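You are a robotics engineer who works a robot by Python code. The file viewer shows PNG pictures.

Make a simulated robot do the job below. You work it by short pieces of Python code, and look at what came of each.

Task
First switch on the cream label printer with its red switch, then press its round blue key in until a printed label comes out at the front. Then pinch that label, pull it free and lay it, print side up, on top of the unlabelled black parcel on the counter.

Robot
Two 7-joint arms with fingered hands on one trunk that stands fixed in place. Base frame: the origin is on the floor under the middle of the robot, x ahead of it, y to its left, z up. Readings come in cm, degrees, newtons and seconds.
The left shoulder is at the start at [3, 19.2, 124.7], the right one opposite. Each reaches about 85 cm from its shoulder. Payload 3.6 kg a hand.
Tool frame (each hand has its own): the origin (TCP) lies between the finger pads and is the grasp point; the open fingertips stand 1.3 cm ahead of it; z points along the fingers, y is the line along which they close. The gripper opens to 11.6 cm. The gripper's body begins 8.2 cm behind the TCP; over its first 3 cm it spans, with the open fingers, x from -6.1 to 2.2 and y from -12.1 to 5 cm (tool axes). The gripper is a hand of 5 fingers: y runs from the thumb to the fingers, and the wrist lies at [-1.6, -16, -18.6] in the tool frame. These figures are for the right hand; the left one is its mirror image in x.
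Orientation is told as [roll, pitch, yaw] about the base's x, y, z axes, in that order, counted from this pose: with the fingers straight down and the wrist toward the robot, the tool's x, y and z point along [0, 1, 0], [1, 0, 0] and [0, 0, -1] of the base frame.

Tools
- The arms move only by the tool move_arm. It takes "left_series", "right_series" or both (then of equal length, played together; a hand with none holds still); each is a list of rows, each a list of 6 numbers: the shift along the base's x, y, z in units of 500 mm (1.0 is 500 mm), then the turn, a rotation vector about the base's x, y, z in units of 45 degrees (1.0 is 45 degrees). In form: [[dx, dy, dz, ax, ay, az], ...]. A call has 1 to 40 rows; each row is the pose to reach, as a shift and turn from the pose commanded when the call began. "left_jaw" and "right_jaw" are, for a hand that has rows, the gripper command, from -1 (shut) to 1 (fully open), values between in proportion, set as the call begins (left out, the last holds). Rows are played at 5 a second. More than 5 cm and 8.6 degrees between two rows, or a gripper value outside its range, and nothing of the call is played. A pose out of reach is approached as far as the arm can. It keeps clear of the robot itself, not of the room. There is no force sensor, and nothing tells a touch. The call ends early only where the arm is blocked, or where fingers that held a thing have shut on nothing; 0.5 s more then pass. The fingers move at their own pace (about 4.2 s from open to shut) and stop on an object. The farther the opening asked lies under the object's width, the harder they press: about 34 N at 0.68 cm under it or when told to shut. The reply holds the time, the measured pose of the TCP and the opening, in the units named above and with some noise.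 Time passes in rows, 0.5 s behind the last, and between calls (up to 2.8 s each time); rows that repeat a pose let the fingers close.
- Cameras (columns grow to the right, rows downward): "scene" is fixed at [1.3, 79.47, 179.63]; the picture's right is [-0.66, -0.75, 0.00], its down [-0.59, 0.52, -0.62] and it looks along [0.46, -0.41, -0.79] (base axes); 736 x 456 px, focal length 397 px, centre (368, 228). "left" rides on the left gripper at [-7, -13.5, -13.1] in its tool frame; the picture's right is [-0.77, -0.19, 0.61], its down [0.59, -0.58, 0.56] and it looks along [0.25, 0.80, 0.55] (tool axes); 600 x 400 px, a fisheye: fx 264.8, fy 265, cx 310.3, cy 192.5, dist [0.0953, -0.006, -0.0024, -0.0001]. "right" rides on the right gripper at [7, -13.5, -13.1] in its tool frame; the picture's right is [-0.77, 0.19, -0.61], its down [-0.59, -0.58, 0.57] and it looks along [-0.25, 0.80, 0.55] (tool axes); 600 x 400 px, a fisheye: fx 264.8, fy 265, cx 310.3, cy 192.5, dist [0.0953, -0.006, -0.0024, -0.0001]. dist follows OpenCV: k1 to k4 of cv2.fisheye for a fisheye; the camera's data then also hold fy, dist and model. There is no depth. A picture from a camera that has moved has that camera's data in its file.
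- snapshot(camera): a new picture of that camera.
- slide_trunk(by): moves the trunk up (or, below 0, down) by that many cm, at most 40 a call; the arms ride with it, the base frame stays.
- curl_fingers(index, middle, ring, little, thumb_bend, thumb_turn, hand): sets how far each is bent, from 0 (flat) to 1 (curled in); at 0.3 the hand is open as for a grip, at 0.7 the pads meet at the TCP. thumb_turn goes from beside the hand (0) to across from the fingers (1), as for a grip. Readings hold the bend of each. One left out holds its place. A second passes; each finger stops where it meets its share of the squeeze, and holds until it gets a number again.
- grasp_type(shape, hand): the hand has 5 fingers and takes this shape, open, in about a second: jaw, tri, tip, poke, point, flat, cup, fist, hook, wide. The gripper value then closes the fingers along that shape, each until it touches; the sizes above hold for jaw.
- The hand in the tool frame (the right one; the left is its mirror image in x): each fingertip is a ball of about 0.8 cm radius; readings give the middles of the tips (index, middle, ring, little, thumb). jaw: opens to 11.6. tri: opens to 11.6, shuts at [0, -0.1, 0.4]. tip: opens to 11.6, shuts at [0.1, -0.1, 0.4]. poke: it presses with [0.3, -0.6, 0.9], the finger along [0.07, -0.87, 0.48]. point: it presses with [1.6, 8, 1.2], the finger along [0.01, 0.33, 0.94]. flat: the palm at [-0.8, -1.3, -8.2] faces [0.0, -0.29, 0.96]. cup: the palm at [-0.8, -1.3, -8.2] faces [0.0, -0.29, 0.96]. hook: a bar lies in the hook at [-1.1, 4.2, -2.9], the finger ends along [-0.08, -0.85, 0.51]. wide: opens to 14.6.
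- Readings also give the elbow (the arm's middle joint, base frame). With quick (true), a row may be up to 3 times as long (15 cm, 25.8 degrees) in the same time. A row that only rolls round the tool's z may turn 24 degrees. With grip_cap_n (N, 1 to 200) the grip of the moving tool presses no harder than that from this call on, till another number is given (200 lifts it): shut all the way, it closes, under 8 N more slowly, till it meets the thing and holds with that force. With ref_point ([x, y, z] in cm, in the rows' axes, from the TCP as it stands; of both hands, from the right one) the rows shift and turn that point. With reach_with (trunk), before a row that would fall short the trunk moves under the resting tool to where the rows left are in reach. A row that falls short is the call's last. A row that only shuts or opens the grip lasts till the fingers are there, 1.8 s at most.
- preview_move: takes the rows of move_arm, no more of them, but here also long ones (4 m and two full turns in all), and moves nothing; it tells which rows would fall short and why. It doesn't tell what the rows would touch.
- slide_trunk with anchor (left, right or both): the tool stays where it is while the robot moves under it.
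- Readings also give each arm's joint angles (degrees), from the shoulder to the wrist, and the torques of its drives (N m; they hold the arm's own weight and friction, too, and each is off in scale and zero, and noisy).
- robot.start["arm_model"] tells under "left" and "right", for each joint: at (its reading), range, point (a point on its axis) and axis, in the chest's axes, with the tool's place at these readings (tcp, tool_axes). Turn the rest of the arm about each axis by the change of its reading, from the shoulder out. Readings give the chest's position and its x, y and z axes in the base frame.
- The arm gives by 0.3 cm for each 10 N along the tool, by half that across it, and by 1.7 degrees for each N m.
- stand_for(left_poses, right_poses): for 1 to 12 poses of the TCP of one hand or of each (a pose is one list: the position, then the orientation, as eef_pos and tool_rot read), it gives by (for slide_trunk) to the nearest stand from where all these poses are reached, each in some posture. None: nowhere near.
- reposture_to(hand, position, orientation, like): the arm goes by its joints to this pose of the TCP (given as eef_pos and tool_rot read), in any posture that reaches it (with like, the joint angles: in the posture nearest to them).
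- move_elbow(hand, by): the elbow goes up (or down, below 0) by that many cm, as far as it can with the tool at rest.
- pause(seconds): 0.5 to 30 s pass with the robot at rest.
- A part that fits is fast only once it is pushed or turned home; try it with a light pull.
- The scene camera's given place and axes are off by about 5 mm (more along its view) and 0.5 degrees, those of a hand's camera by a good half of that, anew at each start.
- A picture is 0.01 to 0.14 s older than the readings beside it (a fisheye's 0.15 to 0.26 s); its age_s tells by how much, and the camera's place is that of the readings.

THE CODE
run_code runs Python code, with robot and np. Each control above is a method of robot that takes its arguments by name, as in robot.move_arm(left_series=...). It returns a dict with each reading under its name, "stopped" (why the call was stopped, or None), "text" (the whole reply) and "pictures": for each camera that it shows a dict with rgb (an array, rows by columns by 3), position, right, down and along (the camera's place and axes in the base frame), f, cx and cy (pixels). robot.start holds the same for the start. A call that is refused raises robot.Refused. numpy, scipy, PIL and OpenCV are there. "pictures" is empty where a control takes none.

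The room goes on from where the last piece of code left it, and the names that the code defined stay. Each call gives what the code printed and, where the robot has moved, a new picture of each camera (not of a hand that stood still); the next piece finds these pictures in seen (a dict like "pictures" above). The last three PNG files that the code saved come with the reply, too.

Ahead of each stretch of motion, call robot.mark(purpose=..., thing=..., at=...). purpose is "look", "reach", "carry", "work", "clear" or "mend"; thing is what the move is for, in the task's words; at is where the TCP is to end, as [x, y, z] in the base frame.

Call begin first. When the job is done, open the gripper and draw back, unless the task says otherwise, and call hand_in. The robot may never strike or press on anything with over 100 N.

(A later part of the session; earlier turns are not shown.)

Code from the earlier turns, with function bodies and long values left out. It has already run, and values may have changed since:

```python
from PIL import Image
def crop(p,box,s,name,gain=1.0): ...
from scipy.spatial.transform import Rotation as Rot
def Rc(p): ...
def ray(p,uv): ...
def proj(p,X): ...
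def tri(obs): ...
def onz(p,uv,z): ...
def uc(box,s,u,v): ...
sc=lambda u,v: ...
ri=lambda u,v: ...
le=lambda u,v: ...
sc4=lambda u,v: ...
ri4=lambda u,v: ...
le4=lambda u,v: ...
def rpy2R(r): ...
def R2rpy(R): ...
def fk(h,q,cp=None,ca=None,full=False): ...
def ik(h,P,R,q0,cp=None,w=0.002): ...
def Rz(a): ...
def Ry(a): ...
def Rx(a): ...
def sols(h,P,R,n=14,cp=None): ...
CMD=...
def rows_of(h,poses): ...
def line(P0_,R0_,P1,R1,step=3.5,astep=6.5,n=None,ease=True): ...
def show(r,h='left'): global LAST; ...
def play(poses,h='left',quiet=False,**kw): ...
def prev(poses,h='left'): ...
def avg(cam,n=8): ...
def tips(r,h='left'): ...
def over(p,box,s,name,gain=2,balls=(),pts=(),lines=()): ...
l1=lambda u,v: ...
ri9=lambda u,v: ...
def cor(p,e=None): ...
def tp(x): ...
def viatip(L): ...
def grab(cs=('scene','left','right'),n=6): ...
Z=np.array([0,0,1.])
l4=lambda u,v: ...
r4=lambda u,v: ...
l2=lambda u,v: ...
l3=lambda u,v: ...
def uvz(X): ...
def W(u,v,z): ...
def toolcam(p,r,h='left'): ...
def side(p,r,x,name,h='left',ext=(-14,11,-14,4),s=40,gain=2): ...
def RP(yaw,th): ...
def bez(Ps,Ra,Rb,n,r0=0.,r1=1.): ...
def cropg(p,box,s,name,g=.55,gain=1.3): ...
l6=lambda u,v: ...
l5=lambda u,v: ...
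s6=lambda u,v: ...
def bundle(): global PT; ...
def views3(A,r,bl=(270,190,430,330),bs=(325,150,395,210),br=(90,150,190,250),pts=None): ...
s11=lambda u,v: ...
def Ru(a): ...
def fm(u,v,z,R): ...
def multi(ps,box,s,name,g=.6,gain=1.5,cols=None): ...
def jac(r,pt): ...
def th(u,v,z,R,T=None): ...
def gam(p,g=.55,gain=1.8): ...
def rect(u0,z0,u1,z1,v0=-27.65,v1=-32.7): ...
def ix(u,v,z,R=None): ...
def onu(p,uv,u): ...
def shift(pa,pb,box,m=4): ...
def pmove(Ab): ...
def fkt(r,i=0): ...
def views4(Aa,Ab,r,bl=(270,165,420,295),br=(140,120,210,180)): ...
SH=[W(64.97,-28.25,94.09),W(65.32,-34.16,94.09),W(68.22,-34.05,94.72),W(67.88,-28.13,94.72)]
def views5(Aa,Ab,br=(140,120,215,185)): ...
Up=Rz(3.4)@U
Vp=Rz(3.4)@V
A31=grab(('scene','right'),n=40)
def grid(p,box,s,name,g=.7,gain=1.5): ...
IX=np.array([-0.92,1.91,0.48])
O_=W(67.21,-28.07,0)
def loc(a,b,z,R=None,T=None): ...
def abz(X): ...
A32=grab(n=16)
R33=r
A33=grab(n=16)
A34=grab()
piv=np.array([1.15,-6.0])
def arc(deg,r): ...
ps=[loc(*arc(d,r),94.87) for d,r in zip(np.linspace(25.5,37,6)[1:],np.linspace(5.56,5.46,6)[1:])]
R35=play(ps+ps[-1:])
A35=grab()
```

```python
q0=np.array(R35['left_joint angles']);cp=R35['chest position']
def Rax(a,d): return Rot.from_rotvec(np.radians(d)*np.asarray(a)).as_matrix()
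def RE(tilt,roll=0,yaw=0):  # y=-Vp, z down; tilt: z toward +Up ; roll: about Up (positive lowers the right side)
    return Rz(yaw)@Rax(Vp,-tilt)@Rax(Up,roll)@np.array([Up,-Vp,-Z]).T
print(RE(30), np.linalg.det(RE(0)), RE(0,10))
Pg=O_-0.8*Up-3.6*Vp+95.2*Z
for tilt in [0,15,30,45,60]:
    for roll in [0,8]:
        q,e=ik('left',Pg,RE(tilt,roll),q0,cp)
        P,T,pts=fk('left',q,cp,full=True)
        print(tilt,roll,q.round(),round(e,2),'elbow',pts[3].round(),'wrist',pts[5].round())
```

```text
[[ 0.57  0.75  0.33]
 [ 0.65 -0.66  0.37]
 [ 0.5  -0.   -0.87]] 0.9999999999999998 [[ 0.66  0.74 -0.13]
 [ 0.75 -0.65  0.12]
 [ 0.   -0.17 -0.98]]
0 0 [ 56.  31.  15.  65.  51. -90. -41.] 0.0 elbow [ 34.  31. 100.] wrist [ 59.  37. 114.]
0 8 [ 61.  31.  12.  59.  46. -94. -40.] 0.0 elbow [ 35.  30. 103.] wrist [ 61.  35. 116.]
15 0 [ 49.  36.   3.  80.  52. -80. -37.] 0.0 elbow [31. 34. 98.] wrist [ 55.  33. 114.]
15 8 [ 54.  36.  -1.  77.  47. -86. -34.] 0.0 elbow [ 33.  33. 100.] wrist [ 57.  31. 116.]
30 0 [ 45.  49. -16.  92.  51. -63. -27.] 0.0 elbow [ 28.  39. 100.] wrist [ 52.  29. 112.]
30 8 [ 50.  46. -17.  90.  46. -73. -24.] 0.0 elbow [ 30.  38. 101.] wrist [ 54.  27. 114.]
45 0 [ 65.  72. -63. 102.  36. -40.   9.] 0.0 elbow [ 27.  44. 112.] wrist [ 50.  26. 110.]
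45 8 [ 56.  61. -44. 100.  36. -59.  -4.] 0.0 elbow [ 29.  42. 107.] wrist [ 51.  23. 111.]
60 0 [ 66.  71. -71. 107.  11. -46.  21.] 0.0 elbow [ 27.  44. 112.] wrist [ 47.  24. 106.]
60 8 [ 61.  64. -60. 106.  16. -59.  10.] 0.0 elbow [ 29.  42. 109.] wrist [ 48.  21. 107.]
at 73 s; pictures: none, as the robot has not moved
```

```python
Re=RE(28,4,0.6)
P0c,R0c=CMD['left']
Ph=O_-2.8*Up-3.9*Vp+98.8*Z
p1=(P0c+0.45*Vp+0.25*Z,R0c)
path=[p1]+bez([p1[0],p1[0]+1.0*Vp+1.5*Z-1.5*Up,Ph-3*Up-0.5*Z,Ph],R0c,Re,20,r0=0.08,r1=1.0)
print(np.degrees(Rot.from_matrix(Re@R0c.T).magnitude()))
prev(path)
q=q0.copy()
ft=np.array(R35['left_fingertips'])
for P,R in path[::2]:
    q,e=ik('left',P,R,q,cp)
    pts=fk('left',q,cp,full=True)[2]
    print(q.round(),round(e,2),abz(P+R@ft[0]),abz(P+R@ft[4]),'cam',uvz(P+R@np.array([-7,-13.5,-13.1])),'el',pts[3].round())
```

```text
86.75146454876189
every row is in reach
left fingertips at the last pose, as now bent (base frame): [[69.4, 21.5, 97.8], [70.4, 22.6, 98.8], [66.5, 24.3, 104.8], [66.7, 24.9, 106.0], [67.0, 24.4, 98.5]]
[ 39.  30. -46.  93. -57. -94.  77.] 0.0 [-2.17 -1.13 95.  ] [-4.24  0.22 92.08] cam [ 45.19 -34.83  89.58] el [27. 31. 91.]
[ 38.  30. -46.  94. -57. -95.  76.] 0.0 [-2.29 -1.07 95.13] [-4.36  0.29 92.21] cam [ 45.04 -34.73  89.71] el [27. 31. 91.]
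[ 38.  33. -46.  98. -54. -93.  73.] 0.0 [-2.64 -1.11 95.43] [-4.7   0.47 92.62] cam [ 44.34 -33.62  90.27] el [27. 32. 92.]
[ 37.  37. -46. 106. -47. -89.  67.] 0.0 [-3.14 -1.53 95.86] [-5.13  0.52 93.32] cam [ 43.33 -31.51  91.46] el [26. 34. 93.]
[ 38.  44. -44. 113. -34. -84.  59.] 0.0 [-3.65 -2.37 96.38] [-5.46  0.26 94.27] cam [ 42.6  -28.94  93.45] el [26. 37. 95.]
[ 41.  51. -42. 117. -17. -77.  50.] 0.0 [-4.06 -3.48 96.91] [-5.52 -0.3  95.37] cam [ 42.71 -26.36  96.22] el [26. 40. 98.]
[ 46.  59. -40. 117.   4. -69.  40.] 0.0 [-4.23 -4.55 97.35] [-5.21 -0.96 96.45] cam [ 43.87 -24.13  99.47] el [ 26.  42. 103.]
[ 52.  64. -41. 112.  26. -61.  27.] 0.0 [-4.12 -5.31 97.65] [-4.55 -1.52 97.36] cam [ 45.91 -22.44 102.71] el [ 27.  43. 107.]
[ 57.  66. -42. 104.  45. -57.  10.] 0.0 [-3.79 -5.65 97.79] [-3.7  -1.83 98.  ] cam [ 48.29 -21.32 105.43] el [ 27.  43. 109.]
[ 61.  66. -42.  98.  58. -57.  -4.] 0.0 [-3.42 -5.69 97.82] [-2.97 -1.92 98.35] cam [ 50.25 -20.7  107.23] el [ 28.  43. 110.]
[ 62.  65. -43.  95.  62. -57.  -9.] 0.0 [-3.26 -5.65 97.82] [-2.66 -1.93 98.46] cam [ 51.04 -20.5  107.88] el [ 29.  42. 111.]
at 73 s; pictures: scene
```

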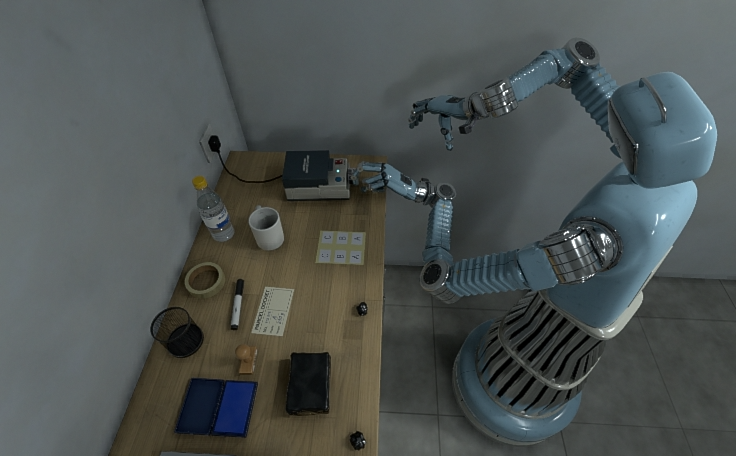

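```python
robot.mark(purpose='reach',thing='printed label',at=[float(x) for x in Ph])
R36=play(path,left_jaw=0.2)
R36=robot.grasp_type(shape='tip',hand='left'); show(R36)
A36=grab(); pmove(A36)
over(gam(A36['left'],.6,1.6),(230,140,430,320),6,'a.png',gain=1,pts=SH,balls=tips(R36)[[0,4]])
views5(A31,A36)
```

```text
stopped None t 77.8
  eef_pos [68.4, 23.09, 98.7]
  tool_rot [27.7, 3.5, -38.9]
  gripper_width 6.9
  bend [0.46, 0.46, 0.95, 0.96, 0.46, 0.99]
  fingertips [[-0.99, 4.34, 0.35], [0.92, 4.19, 0.42], [2.61, -2.62, -5.13], [3.72, -2.9, -6.04], [0.09, -4.31, 0.62]]
  joint angles [66.7, 67.3, -42.1, 95.3, 62.7, -57.3, -8.1]
  joint torques [10.19, 4.94, 7.82, 1.58, -0.66, 1.2, 0.02]
  elbow [28.66, 42.25, 110.74]
  cmd [68.43 22.99 98.8 ] [ 28.06   3.53 -39.12] chest [4.4, -0.09, 112.64]
stopped None t 78.7
  eef_pos [68.4, 23.08, 98.68]
  tool_rot [27.8, 3.5, -38.8]
  gripper_width 10.62
  bend [0.3, 0.9, 0.95, 0.96, 0.37, 0.98]
  fingertips [[-0.04, 6.51, 0.46], [0.99, -1.85, -3.76], [2.61, -2.62, -5.13], [3.72, -2.9, -6.04], [-0.03, -6.68, 0.4]]
  joint angles [66.6, 67.3, -42.0, 95.4, 62.6, -57.3, -8.0]
  joint torques [10.15, 5.48, 7.77, 1.59, -0.68, 1.19, -0.04]
  elbow [28.66, 42.25, 110.74]
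  cmd [68.43 22.99 98.8 ] [ 28.06   3.53 -39.12] chest [4.39, -0.09, 112.64]
[ 70.64 -30.02  96.5 ] [-0.01 -1.02  0.  ] 0.84
[ 79.98 -30.49  99.3 ] [-0.03 -0.27  0.  ] 0.82
[ 85.24 -26.55  91.  ] [-0.41 -0.07  0.  ] 0.92
[ 69.75 -24.98  91.  ] [-0.58 -1.1   0.  ] 0.89
at 79 s; pictures: scene, left, a.png, c.png, b.png
```

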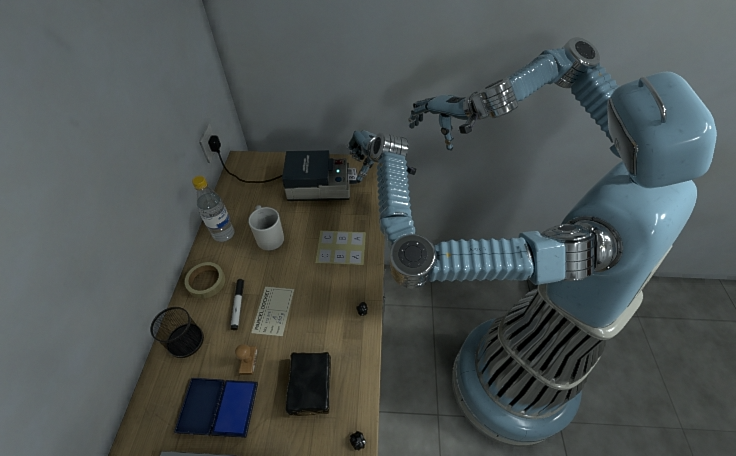

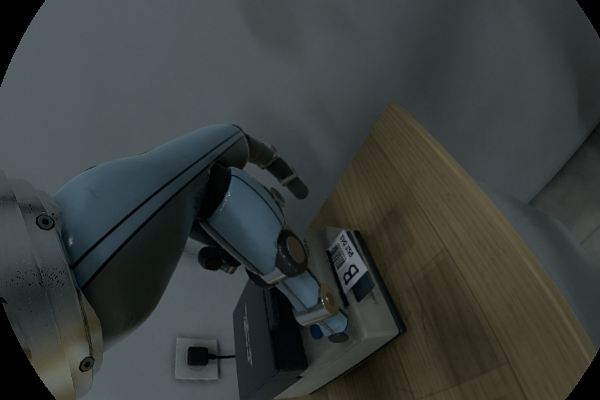

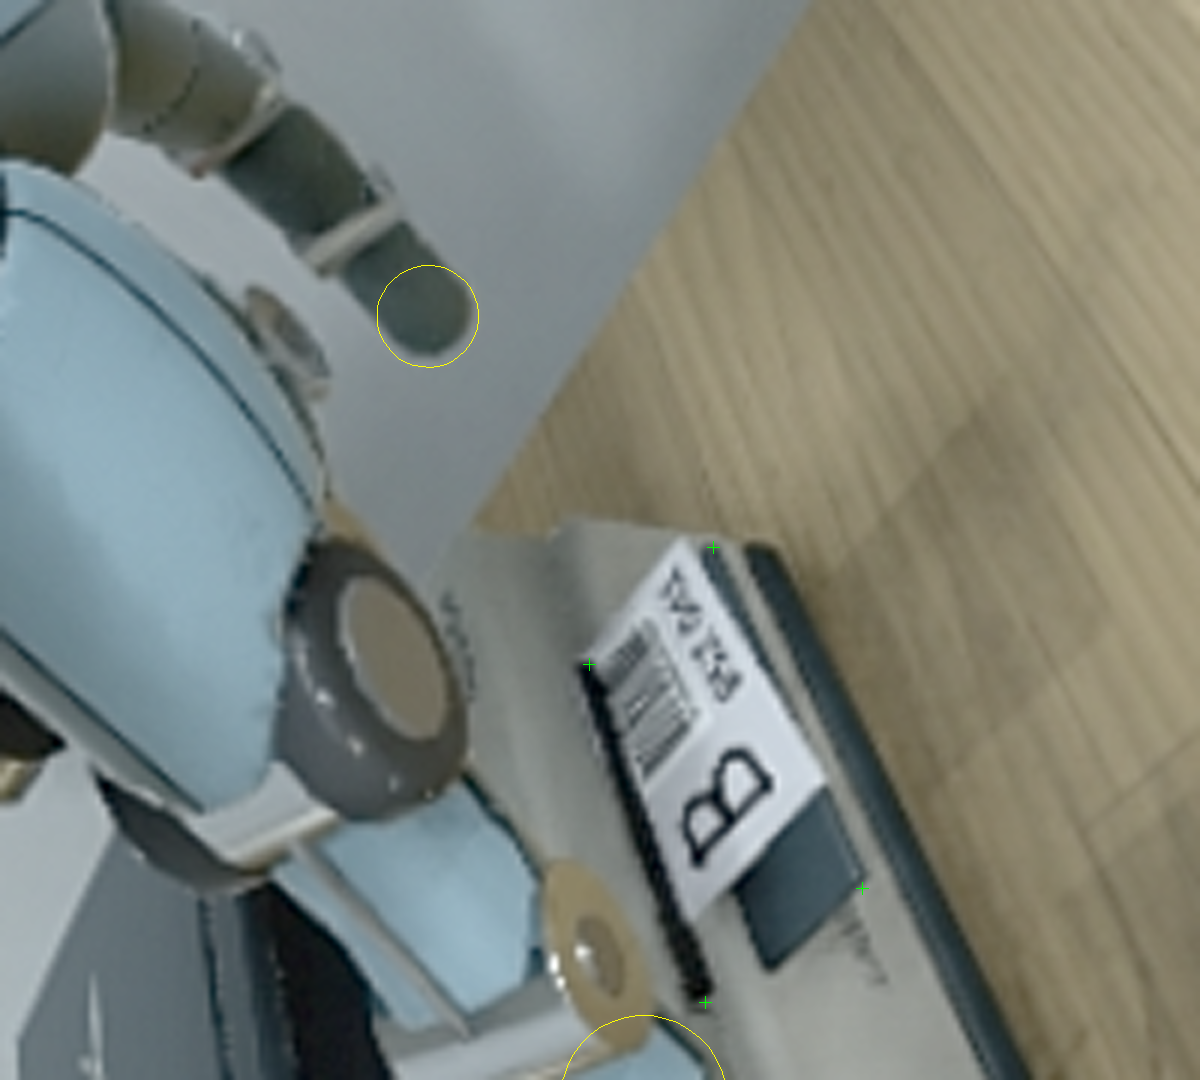

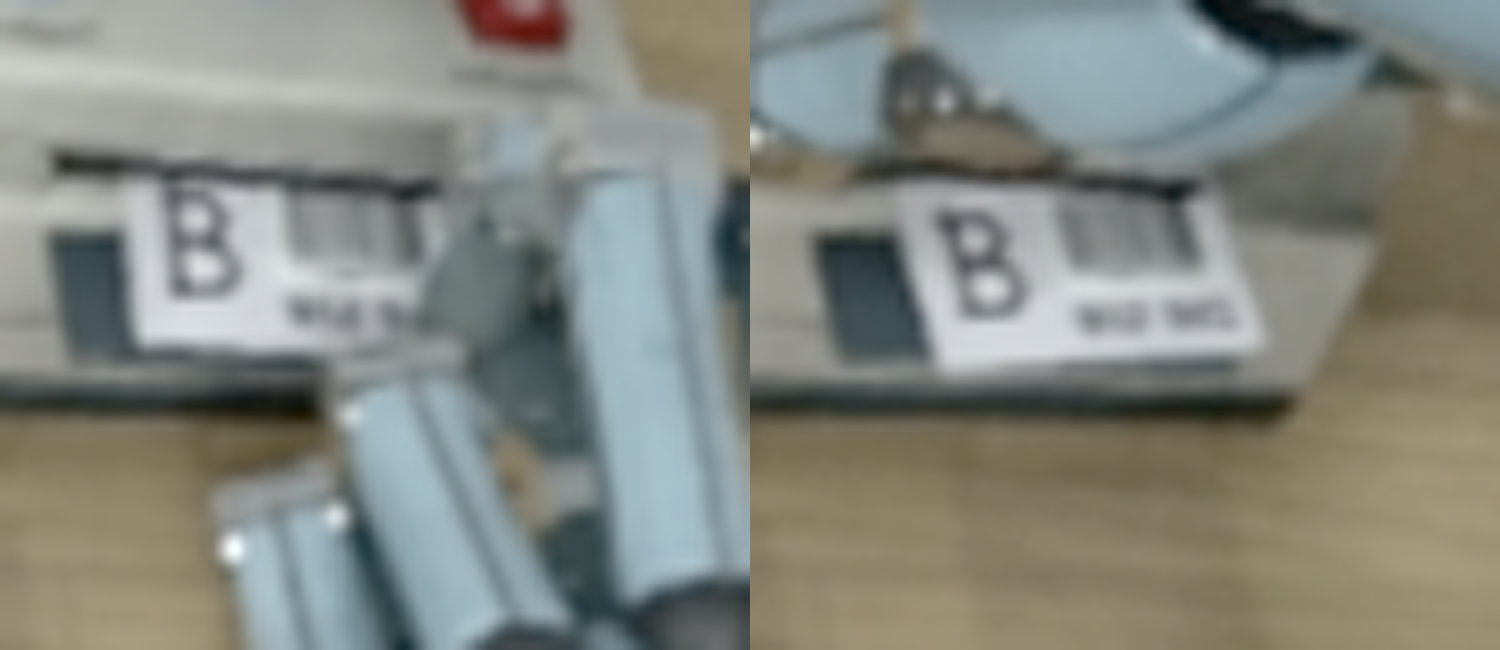

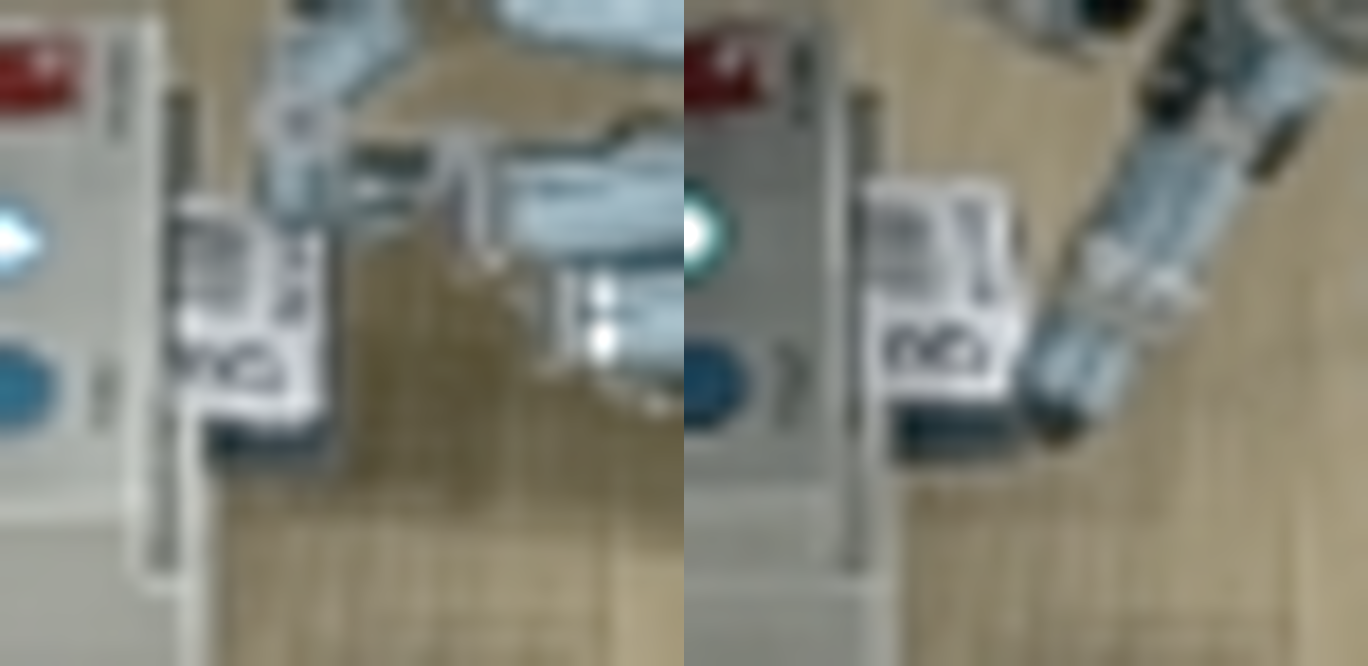

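```python
pl,pr=cor(A36['left']),cor(A36['right'])
bl=(230,140);br=(140,120)
P_={'NR':((682,537),(518,351)),'NL':((826,780),(190,372)),'FL':((688,925),(143,180)),'sFL':((860,880),(88,358)),'sBL':((766,970),(62,236)),'sFR':((708,542),(490,364))}
for k,(a,b) in P_.items():
    t=tri([(pl,uc(bl,6,*a)),(pr,uc(br,10,*b))])
    print(k,abz(t[0] if isinstance(t,tuple) else t), t[1] if isinstance(t,tuple) else '', abz(onz(pl,uc(bl,6,*a),94.09)),abz(onz(pr,uc(br,10,*b),94.09)))
over(gam(A36['left'],.6,1.6),(315,220,385,315),12,'a.png',gain=1)
over(gam(A36['left'],.6,1.6),(290,270,380,360),10,'b.png',gain=1,balls=tips(R36)[[0,4]])
over(gam(A36['right'],.7,1.3),(60,20,260,190),6,'c.png',gain=1,balls=tips(R36)[[0,4]])
```

```text
NR [-1.61 -6.81 93.94] [ 0.24 -0.16 -0.06 -0.45] [-1.73 -6.66 94.09] [-1.84 -6.71 94.09]
NL [-2.33 -1.68 93.97] [ 0.15 -0.11 -0.05 -0.32] [-2.43 -1.59 94.09] [-2.49 -1.62 94.09]
FL [ 0.71 -1.36 94.51] [ 0.08 -0.1  -0.09 -0.2 ] [ 1.24 -1.67 94.09] [ 1.09 -1.54 94.09]
sFL [-1.99 -0.34 93.79] [ 0.12 -0.1  -0.06 -0.27] [-2.27 -0.15 94.09] [-2.31 -0.23 94.09]
sBL [-0.11 -0.15 94.16] [ 0.14 -0.16 -0.14 -0.33] [-0.   -0.2  94.09] [-0.1  -0.19 94.09]
sFR [-2.05 -6.26 93.97] [-0.12  0.08  0.03  0.24] [-2.19 -6.11 94.09] [-2.12 -6.19 94.09]
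at 79 s; pictures: a.png, b.png, c.png
```

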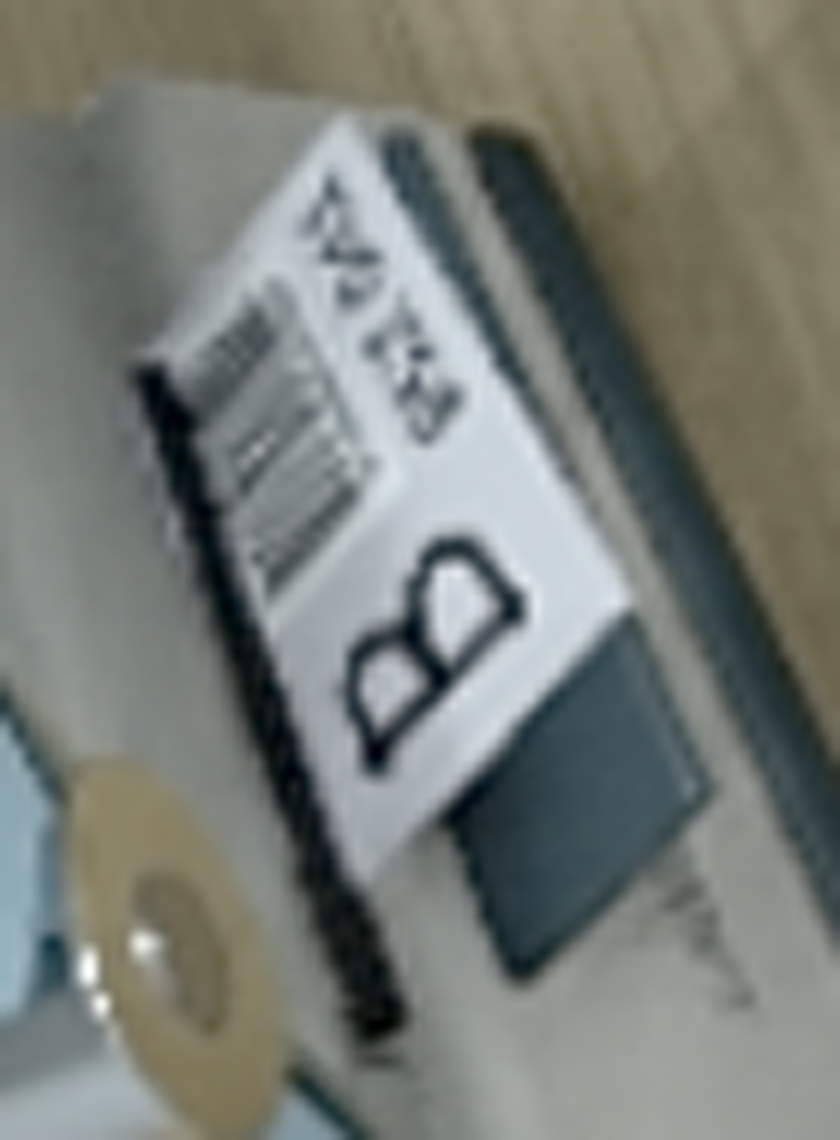

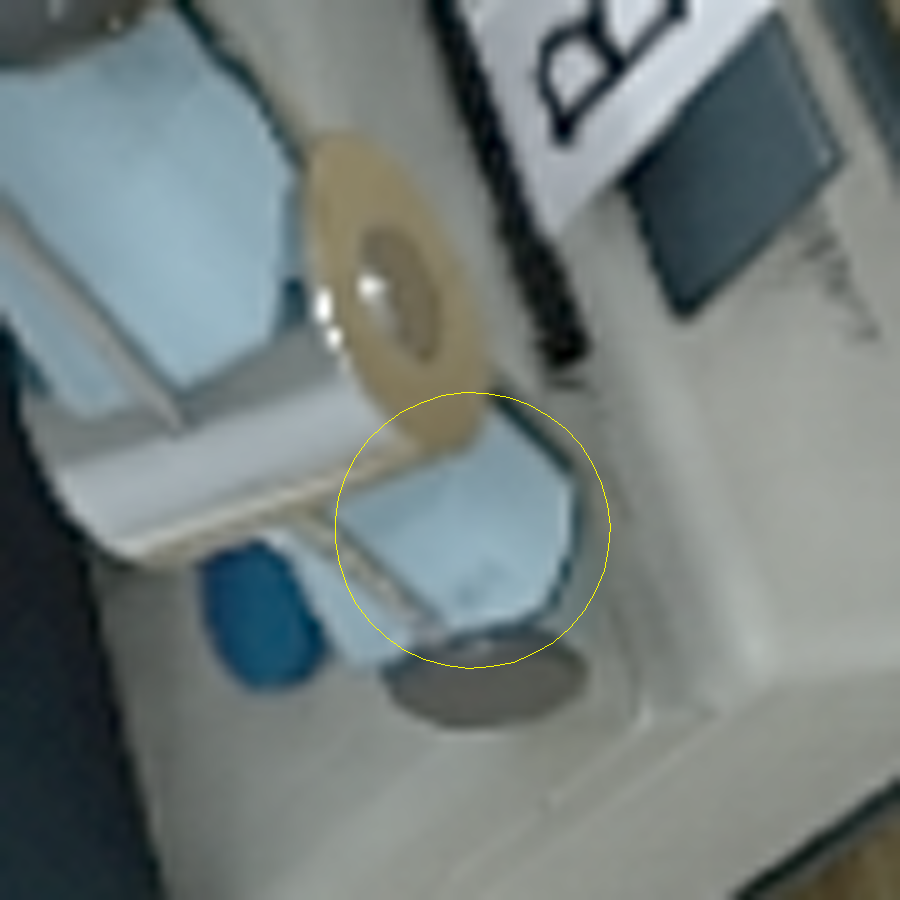

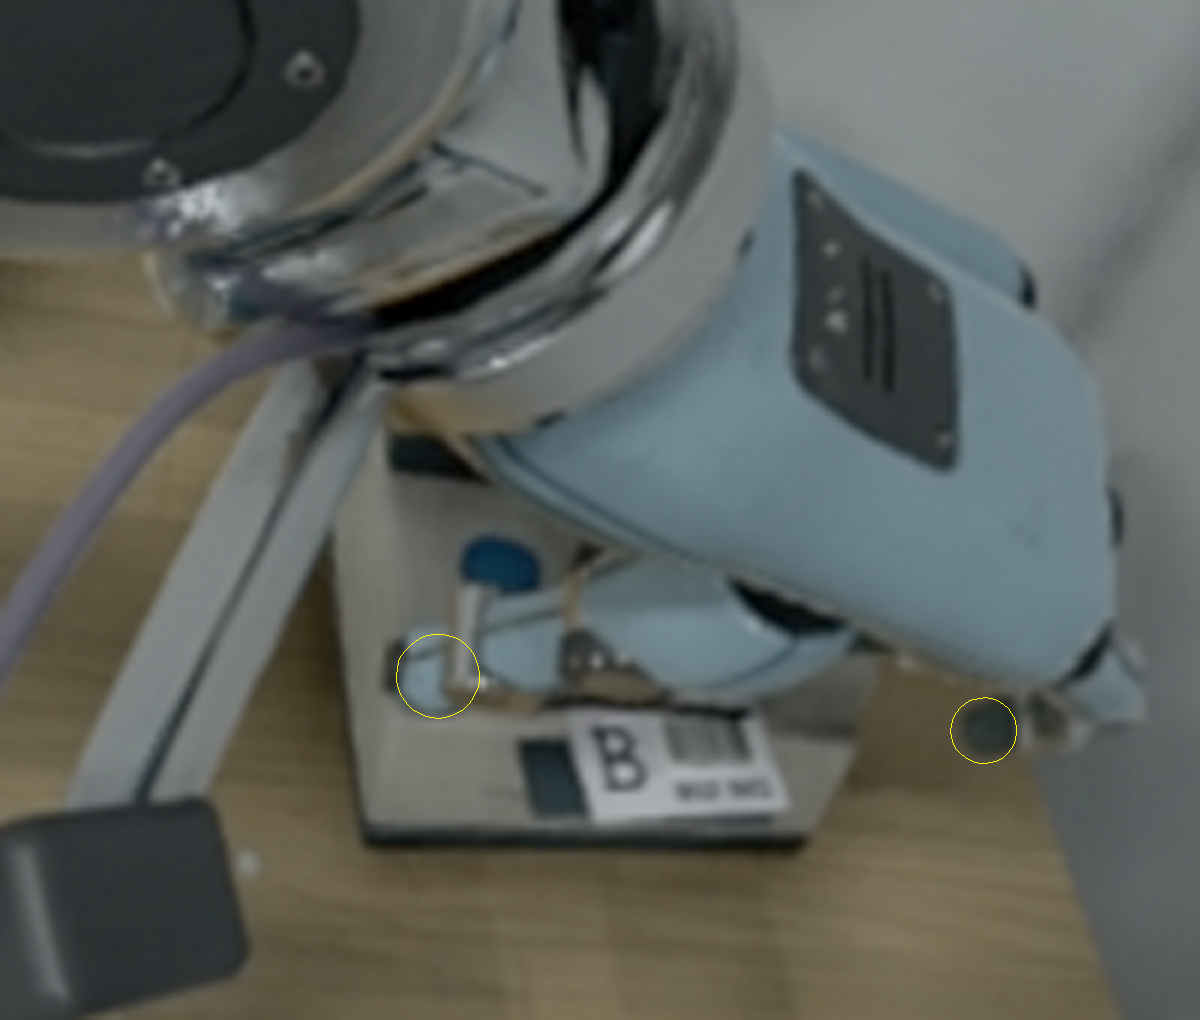

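```python
Re2=RE(28,5.5,2.0)
TH=np.array([0,-3.72,0.55])
Pg=O_-0.95*Up-0.4*Vp+95.2*Z-Re2@TH
print(abz(Pg),abz(Pg+Re2@np.array([0,3.72,.45])))
robot.mark(purpose='reach',thing='printed label',at=[float(x) for x in Pg])
ps=line(*CMD['left'],Pg,Re2,n=9)
R37=play(ps+ps[-1:],left_jaw=0.0)
print([abz(t) for t in tips(R37)[[0,4]]])
A37=grab()
over(gam(A37['left'],.6,1.6),(270,180,390,320),8,'a.png',gain=1,balls=tips(R37)[[0,4]])
over(gam(A37['right'],.7,1.4),(125,100,225,175),10,'c.png',gain=1,balls=tips(R37)[[0,4]])
over(gam(A37['scene'],.7,1.4),(335,152,385,200),16,'b.png',gain=1,balls=tips(R37)[[0,4]])
```

```text
[-0.91 -4.16 95.37] [-0.4  -7.8  94.66]
stopped None t 81.3
  eef_pos [69.76, 24.02, 95.63]
  tool_rot [28.2, 4.6, -37.1]
  gripper_width 5.67
  bend [0.51, 0.92, 0.95, 0.96, 0.49, 1.0]
  fingertips [[-0.02, 3.55, 0.36], [0.95, -2.06, -4.15], [2.66, -2.6, -5.09], [3.72, -2.9, -6.04], [-0.08, -3.87, 0.59]]
  joint angles [66.0, 65.1, -45.1, 91.0, 59.9, -54.6, -8.1]
  joint torques [8.64, 5.26, 6.41, 0.49, -1.19, 0.65, -0.07]
  elbow [29.41, 41.5, 109.73]
  cmd [69.88 24.24 95.37] [ 28.11   4.85 -37.01] chest [4.3, 0.1, 112.64]
[array([-0.72, -7.7 , 95.02]), array([-1.25, -0.31, 95.38])]
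at 81 s; pictures: scene, left, a.png, c.png, b.png
```

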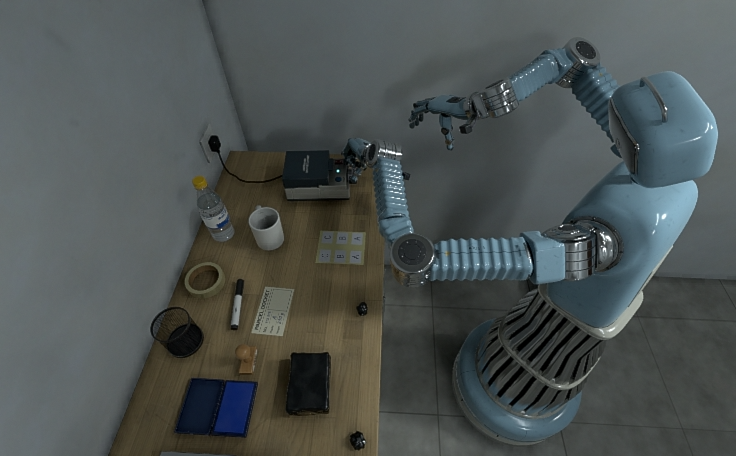

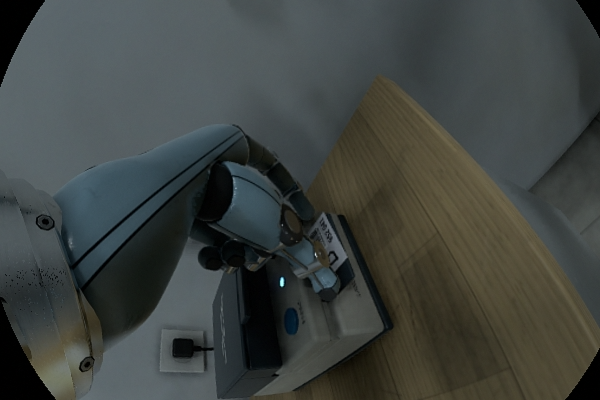

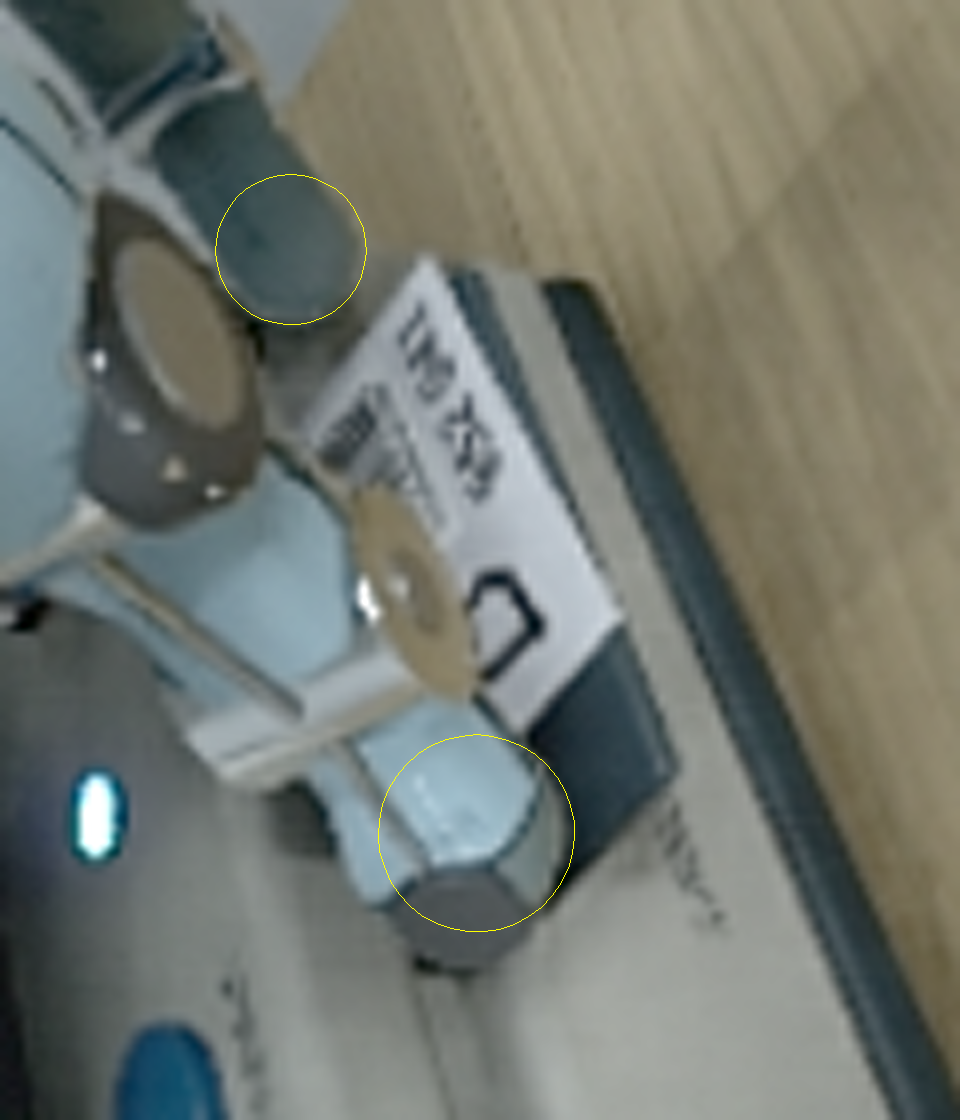

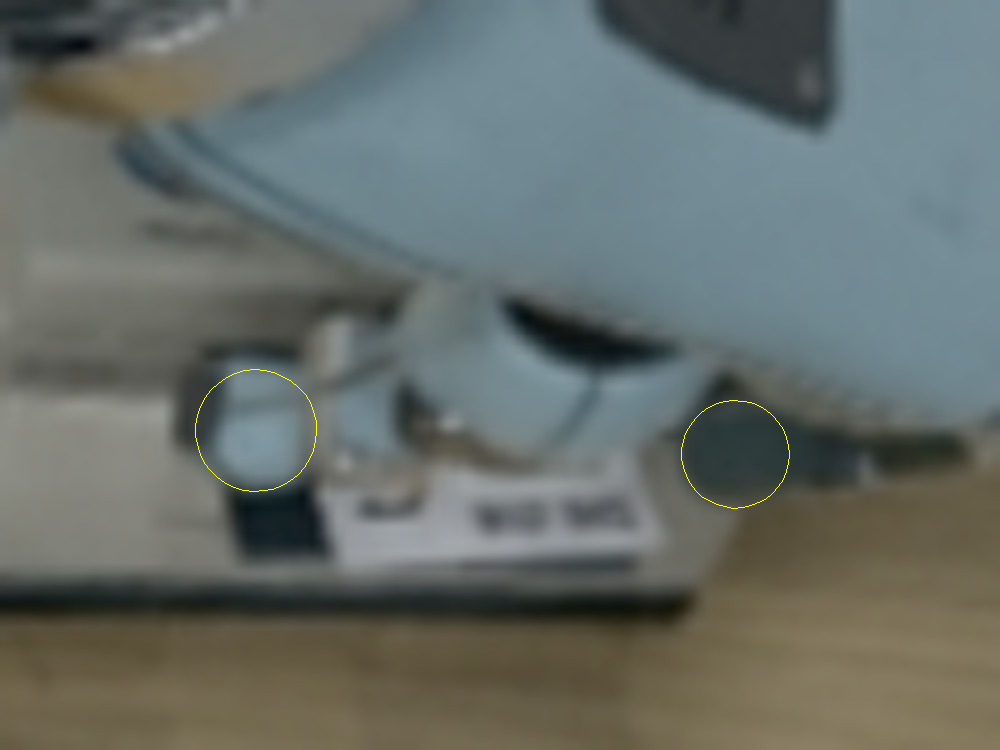

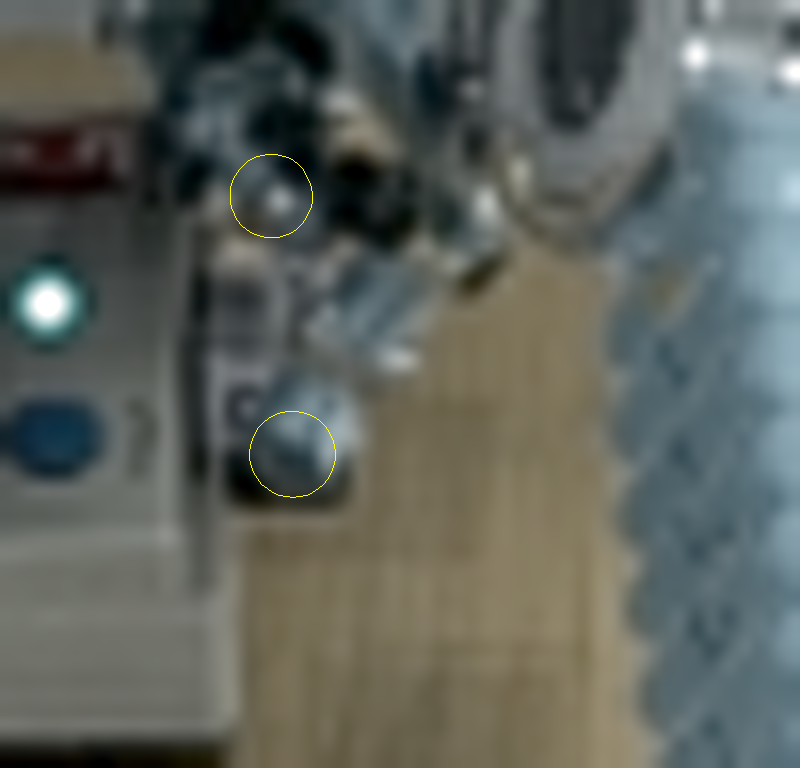

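```python
Re3=Rz(4.0)@Rax(Up,5.0)@RE(53)
TH=np.array([-0.05,-3.85,0.58]);IXe=np.array([0,3.58,0.37])
Pg=O_-1.1*Up-0.35*Vp+95.15*Z-Re3@TH
print(abz(Pg),abz(Pg+Re3@IXe))
P0c,R0c=CMD['left']
ps=bez([P0c,P0c-0.7*Up+0.5*Z,Pg-0.3*Up+.3*Z,Pg],R0c,Re3,8,0,0.9)
robot.mark(purpose='reach',thing='printed label',at=[float(x) for x in Pg])
R38=play(ps+ps[-1:])
print([abz(t) for t in tips(R38)[[0,4]]])
A38=grab()
def v6(A,r):
    over(gam(A['left'],.6,1.6),(260,170,380,310),8,'a.png',gain=1,balls=tips(r)[[0,4]],pts=SH)
    over(gam(A['right'],.7,1.4),(125,100,225,175),8,'c.png',gain=1,balls=tips(r)[[0,4]])
    over(gam(A['scene'],.7,1.4),(335,152,385,200),16,'b.png',gain=1,balls=tips(r)[[0,4]])
v6(A38,R38)
```

```text
[-1.26 -4.24 95.2 ] [-0.72 -7.76 94.67]
stopped None t 83.5
  eef_pos [69.72, 23.97, 95.21]
  tool_rot [53.1, 5.0, -37.7]
  gripper_width 5.82
  bend [0.5, 0.92, 0.95, 0.96, 0.49, 1.0]
  fingertips [[-0.01, 3.65, 0.42], [0.95, -2.06, -4.15], [2.66, -2.6, -5.09], [3.72, -2.9, -6.04], [-0.03, -3.73, 0.49]]
  joint angles [61.6, 64.2, -49.6, 104.0, 27.2, -56.9, 0.4]
  joint torques [9.98, 5.76, 7.65, 1.32, -1.43, 0.44, -0.04]
  elbow [28.71, 42.15, 107.44]
  cmd [69.71 23.92 95.2 ] [ 53.    5.  -37.6] chest [4.35, 0.11, 112.72]
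[array([-0.64, -7.8 , 94.63]), array([-1.09, -0.46, 95.22])]
at 83 s; pictures: scene, left, a.png, c.png, b.png
```

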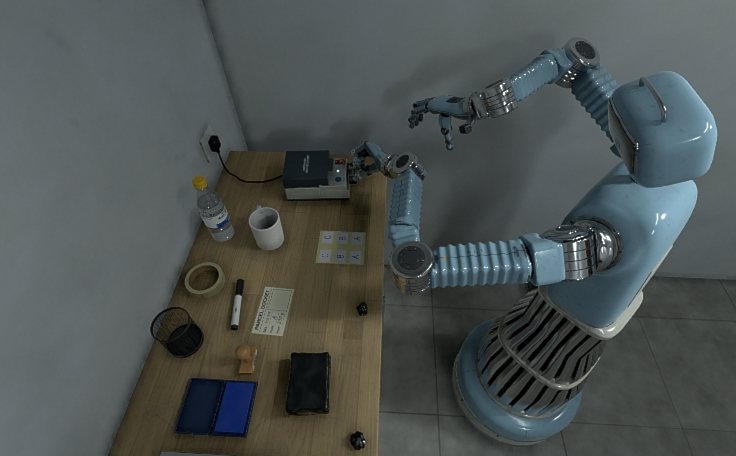

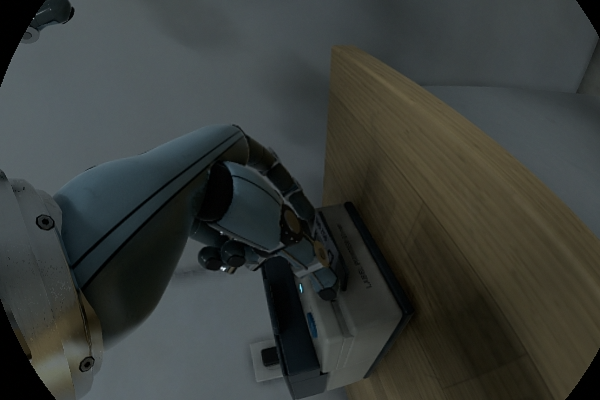

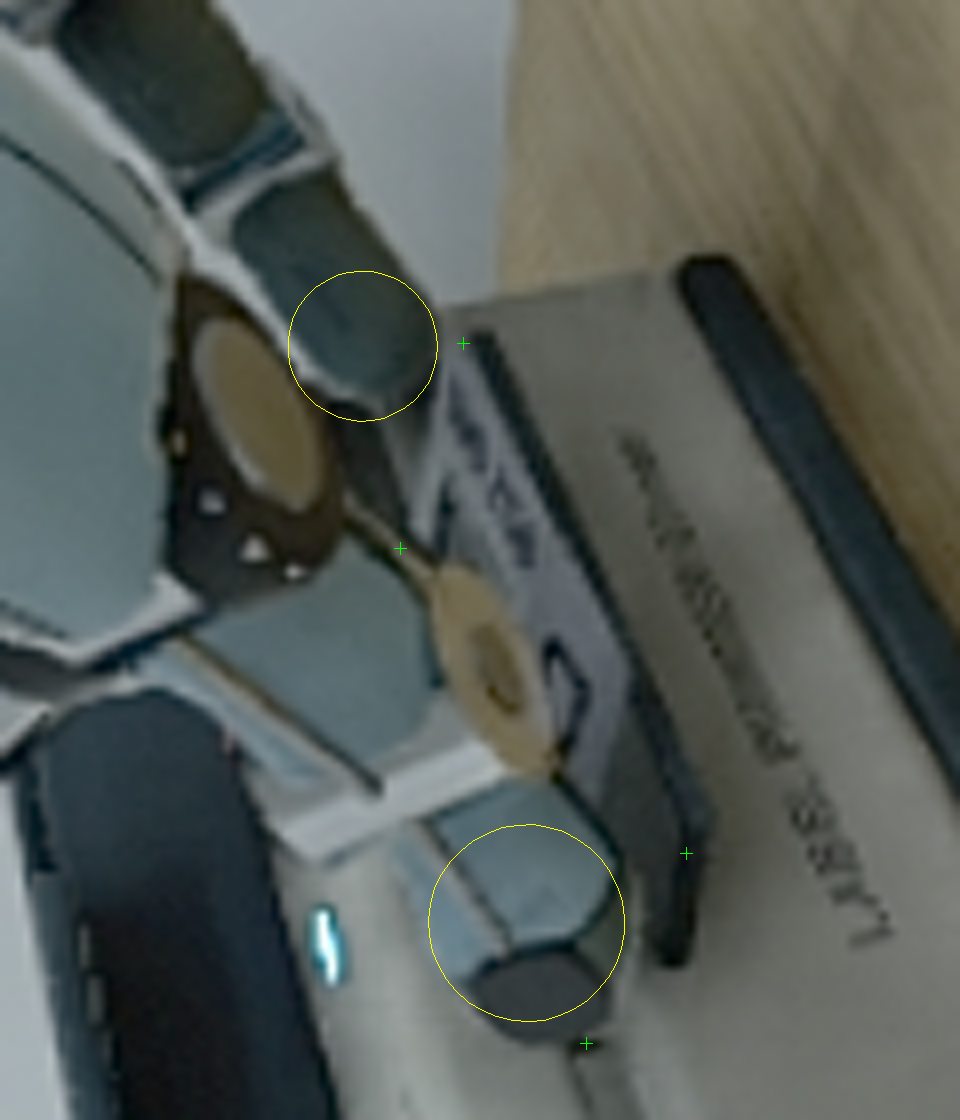

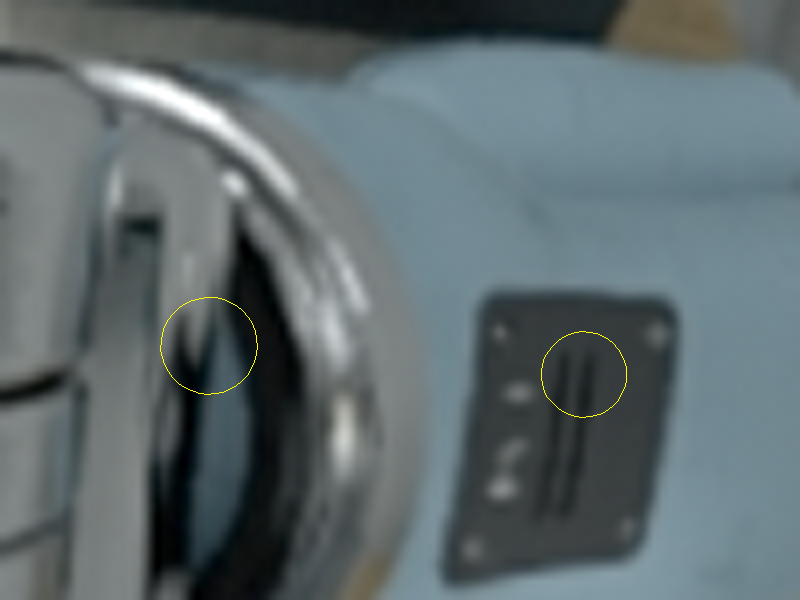

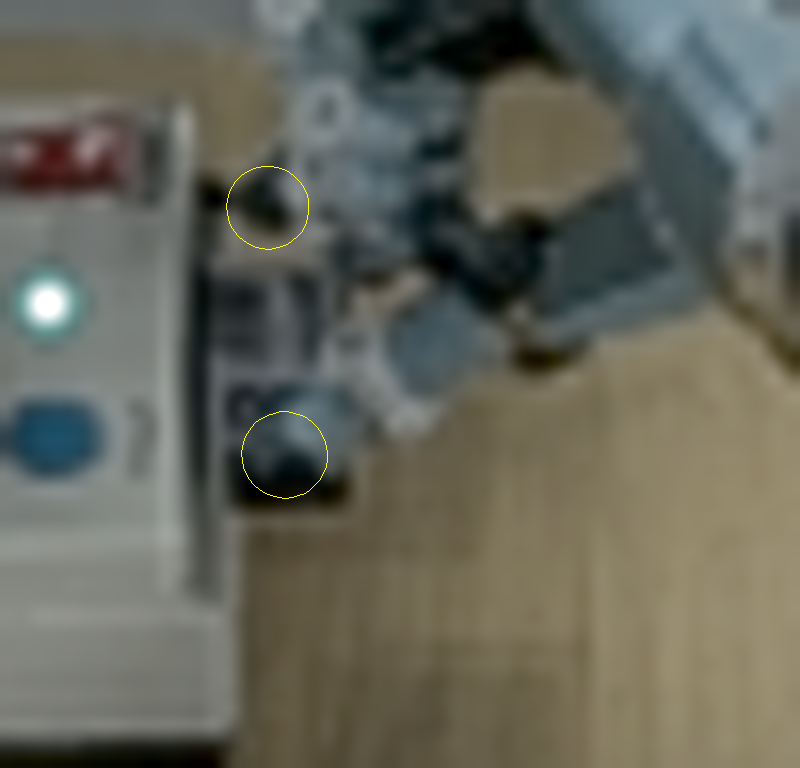

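```python
Re4=Rz(1.2)@Rax(Up,5.5)@RE(53)
TH=np.array([-0.03,-3.73,0.5]);IXe=np.array([0,3.65,0.42])
Pg=O_-0.95*Up-0.42*Vp+94.8*Z-Re4@TH
print(abz(Pg),abz(Pg+Re4@IXe))
ps=line(*CMD['left'],Pg,Re4,n=3)
robot.mark(purpose='reach',thing='printed label',at=[float(x) for x in Pg])
R39=play(ps+ps[-1:],grip_cap_n=4)
print([abz(t) for t in tips(R39)[[0,4]]])
A39=grab()
v6(A39,R39)
```

```text
[-1.25 -4.17 94.77] [-0.84 -7.77 94.16]
stopped None t 84.3
  eef_pos [69.64, 24.05, 94.78]
  tool_rot [53.1, 5.5, -40.3]
  gripper_width 5.9
  bend [0.5, 0.92, 0.95, 0.96, 0.49, 1.0]
  fingertips [[-0.01, 3.7, 0.4], [0.95, -2.06, -4.15], [2.66, -2.6, -5.09], [3.72, -2.9, -6.04], [-0.03, -3.73, 0.49]]
  joint angles [61.0, 65.5, -49.9, 103.9, 28.9, -53.5, -1.9]
  joint torques [8.93, 5.43, 6.95, 1.74, -1.06, 0.47, -0.03]
  elbow [28.19, 42.35, 107.8]
  cmd [69.66 23.97 94.77] [ 53.    5.5 -40.4] chest [4.33, 0.1, 112.73]
[array([-0.81, -7.75, 94.18]), array([-0.92, -0.35, 94.82])]
at 84 s; pictures: scene, left, a.png, c.png, b.png
```

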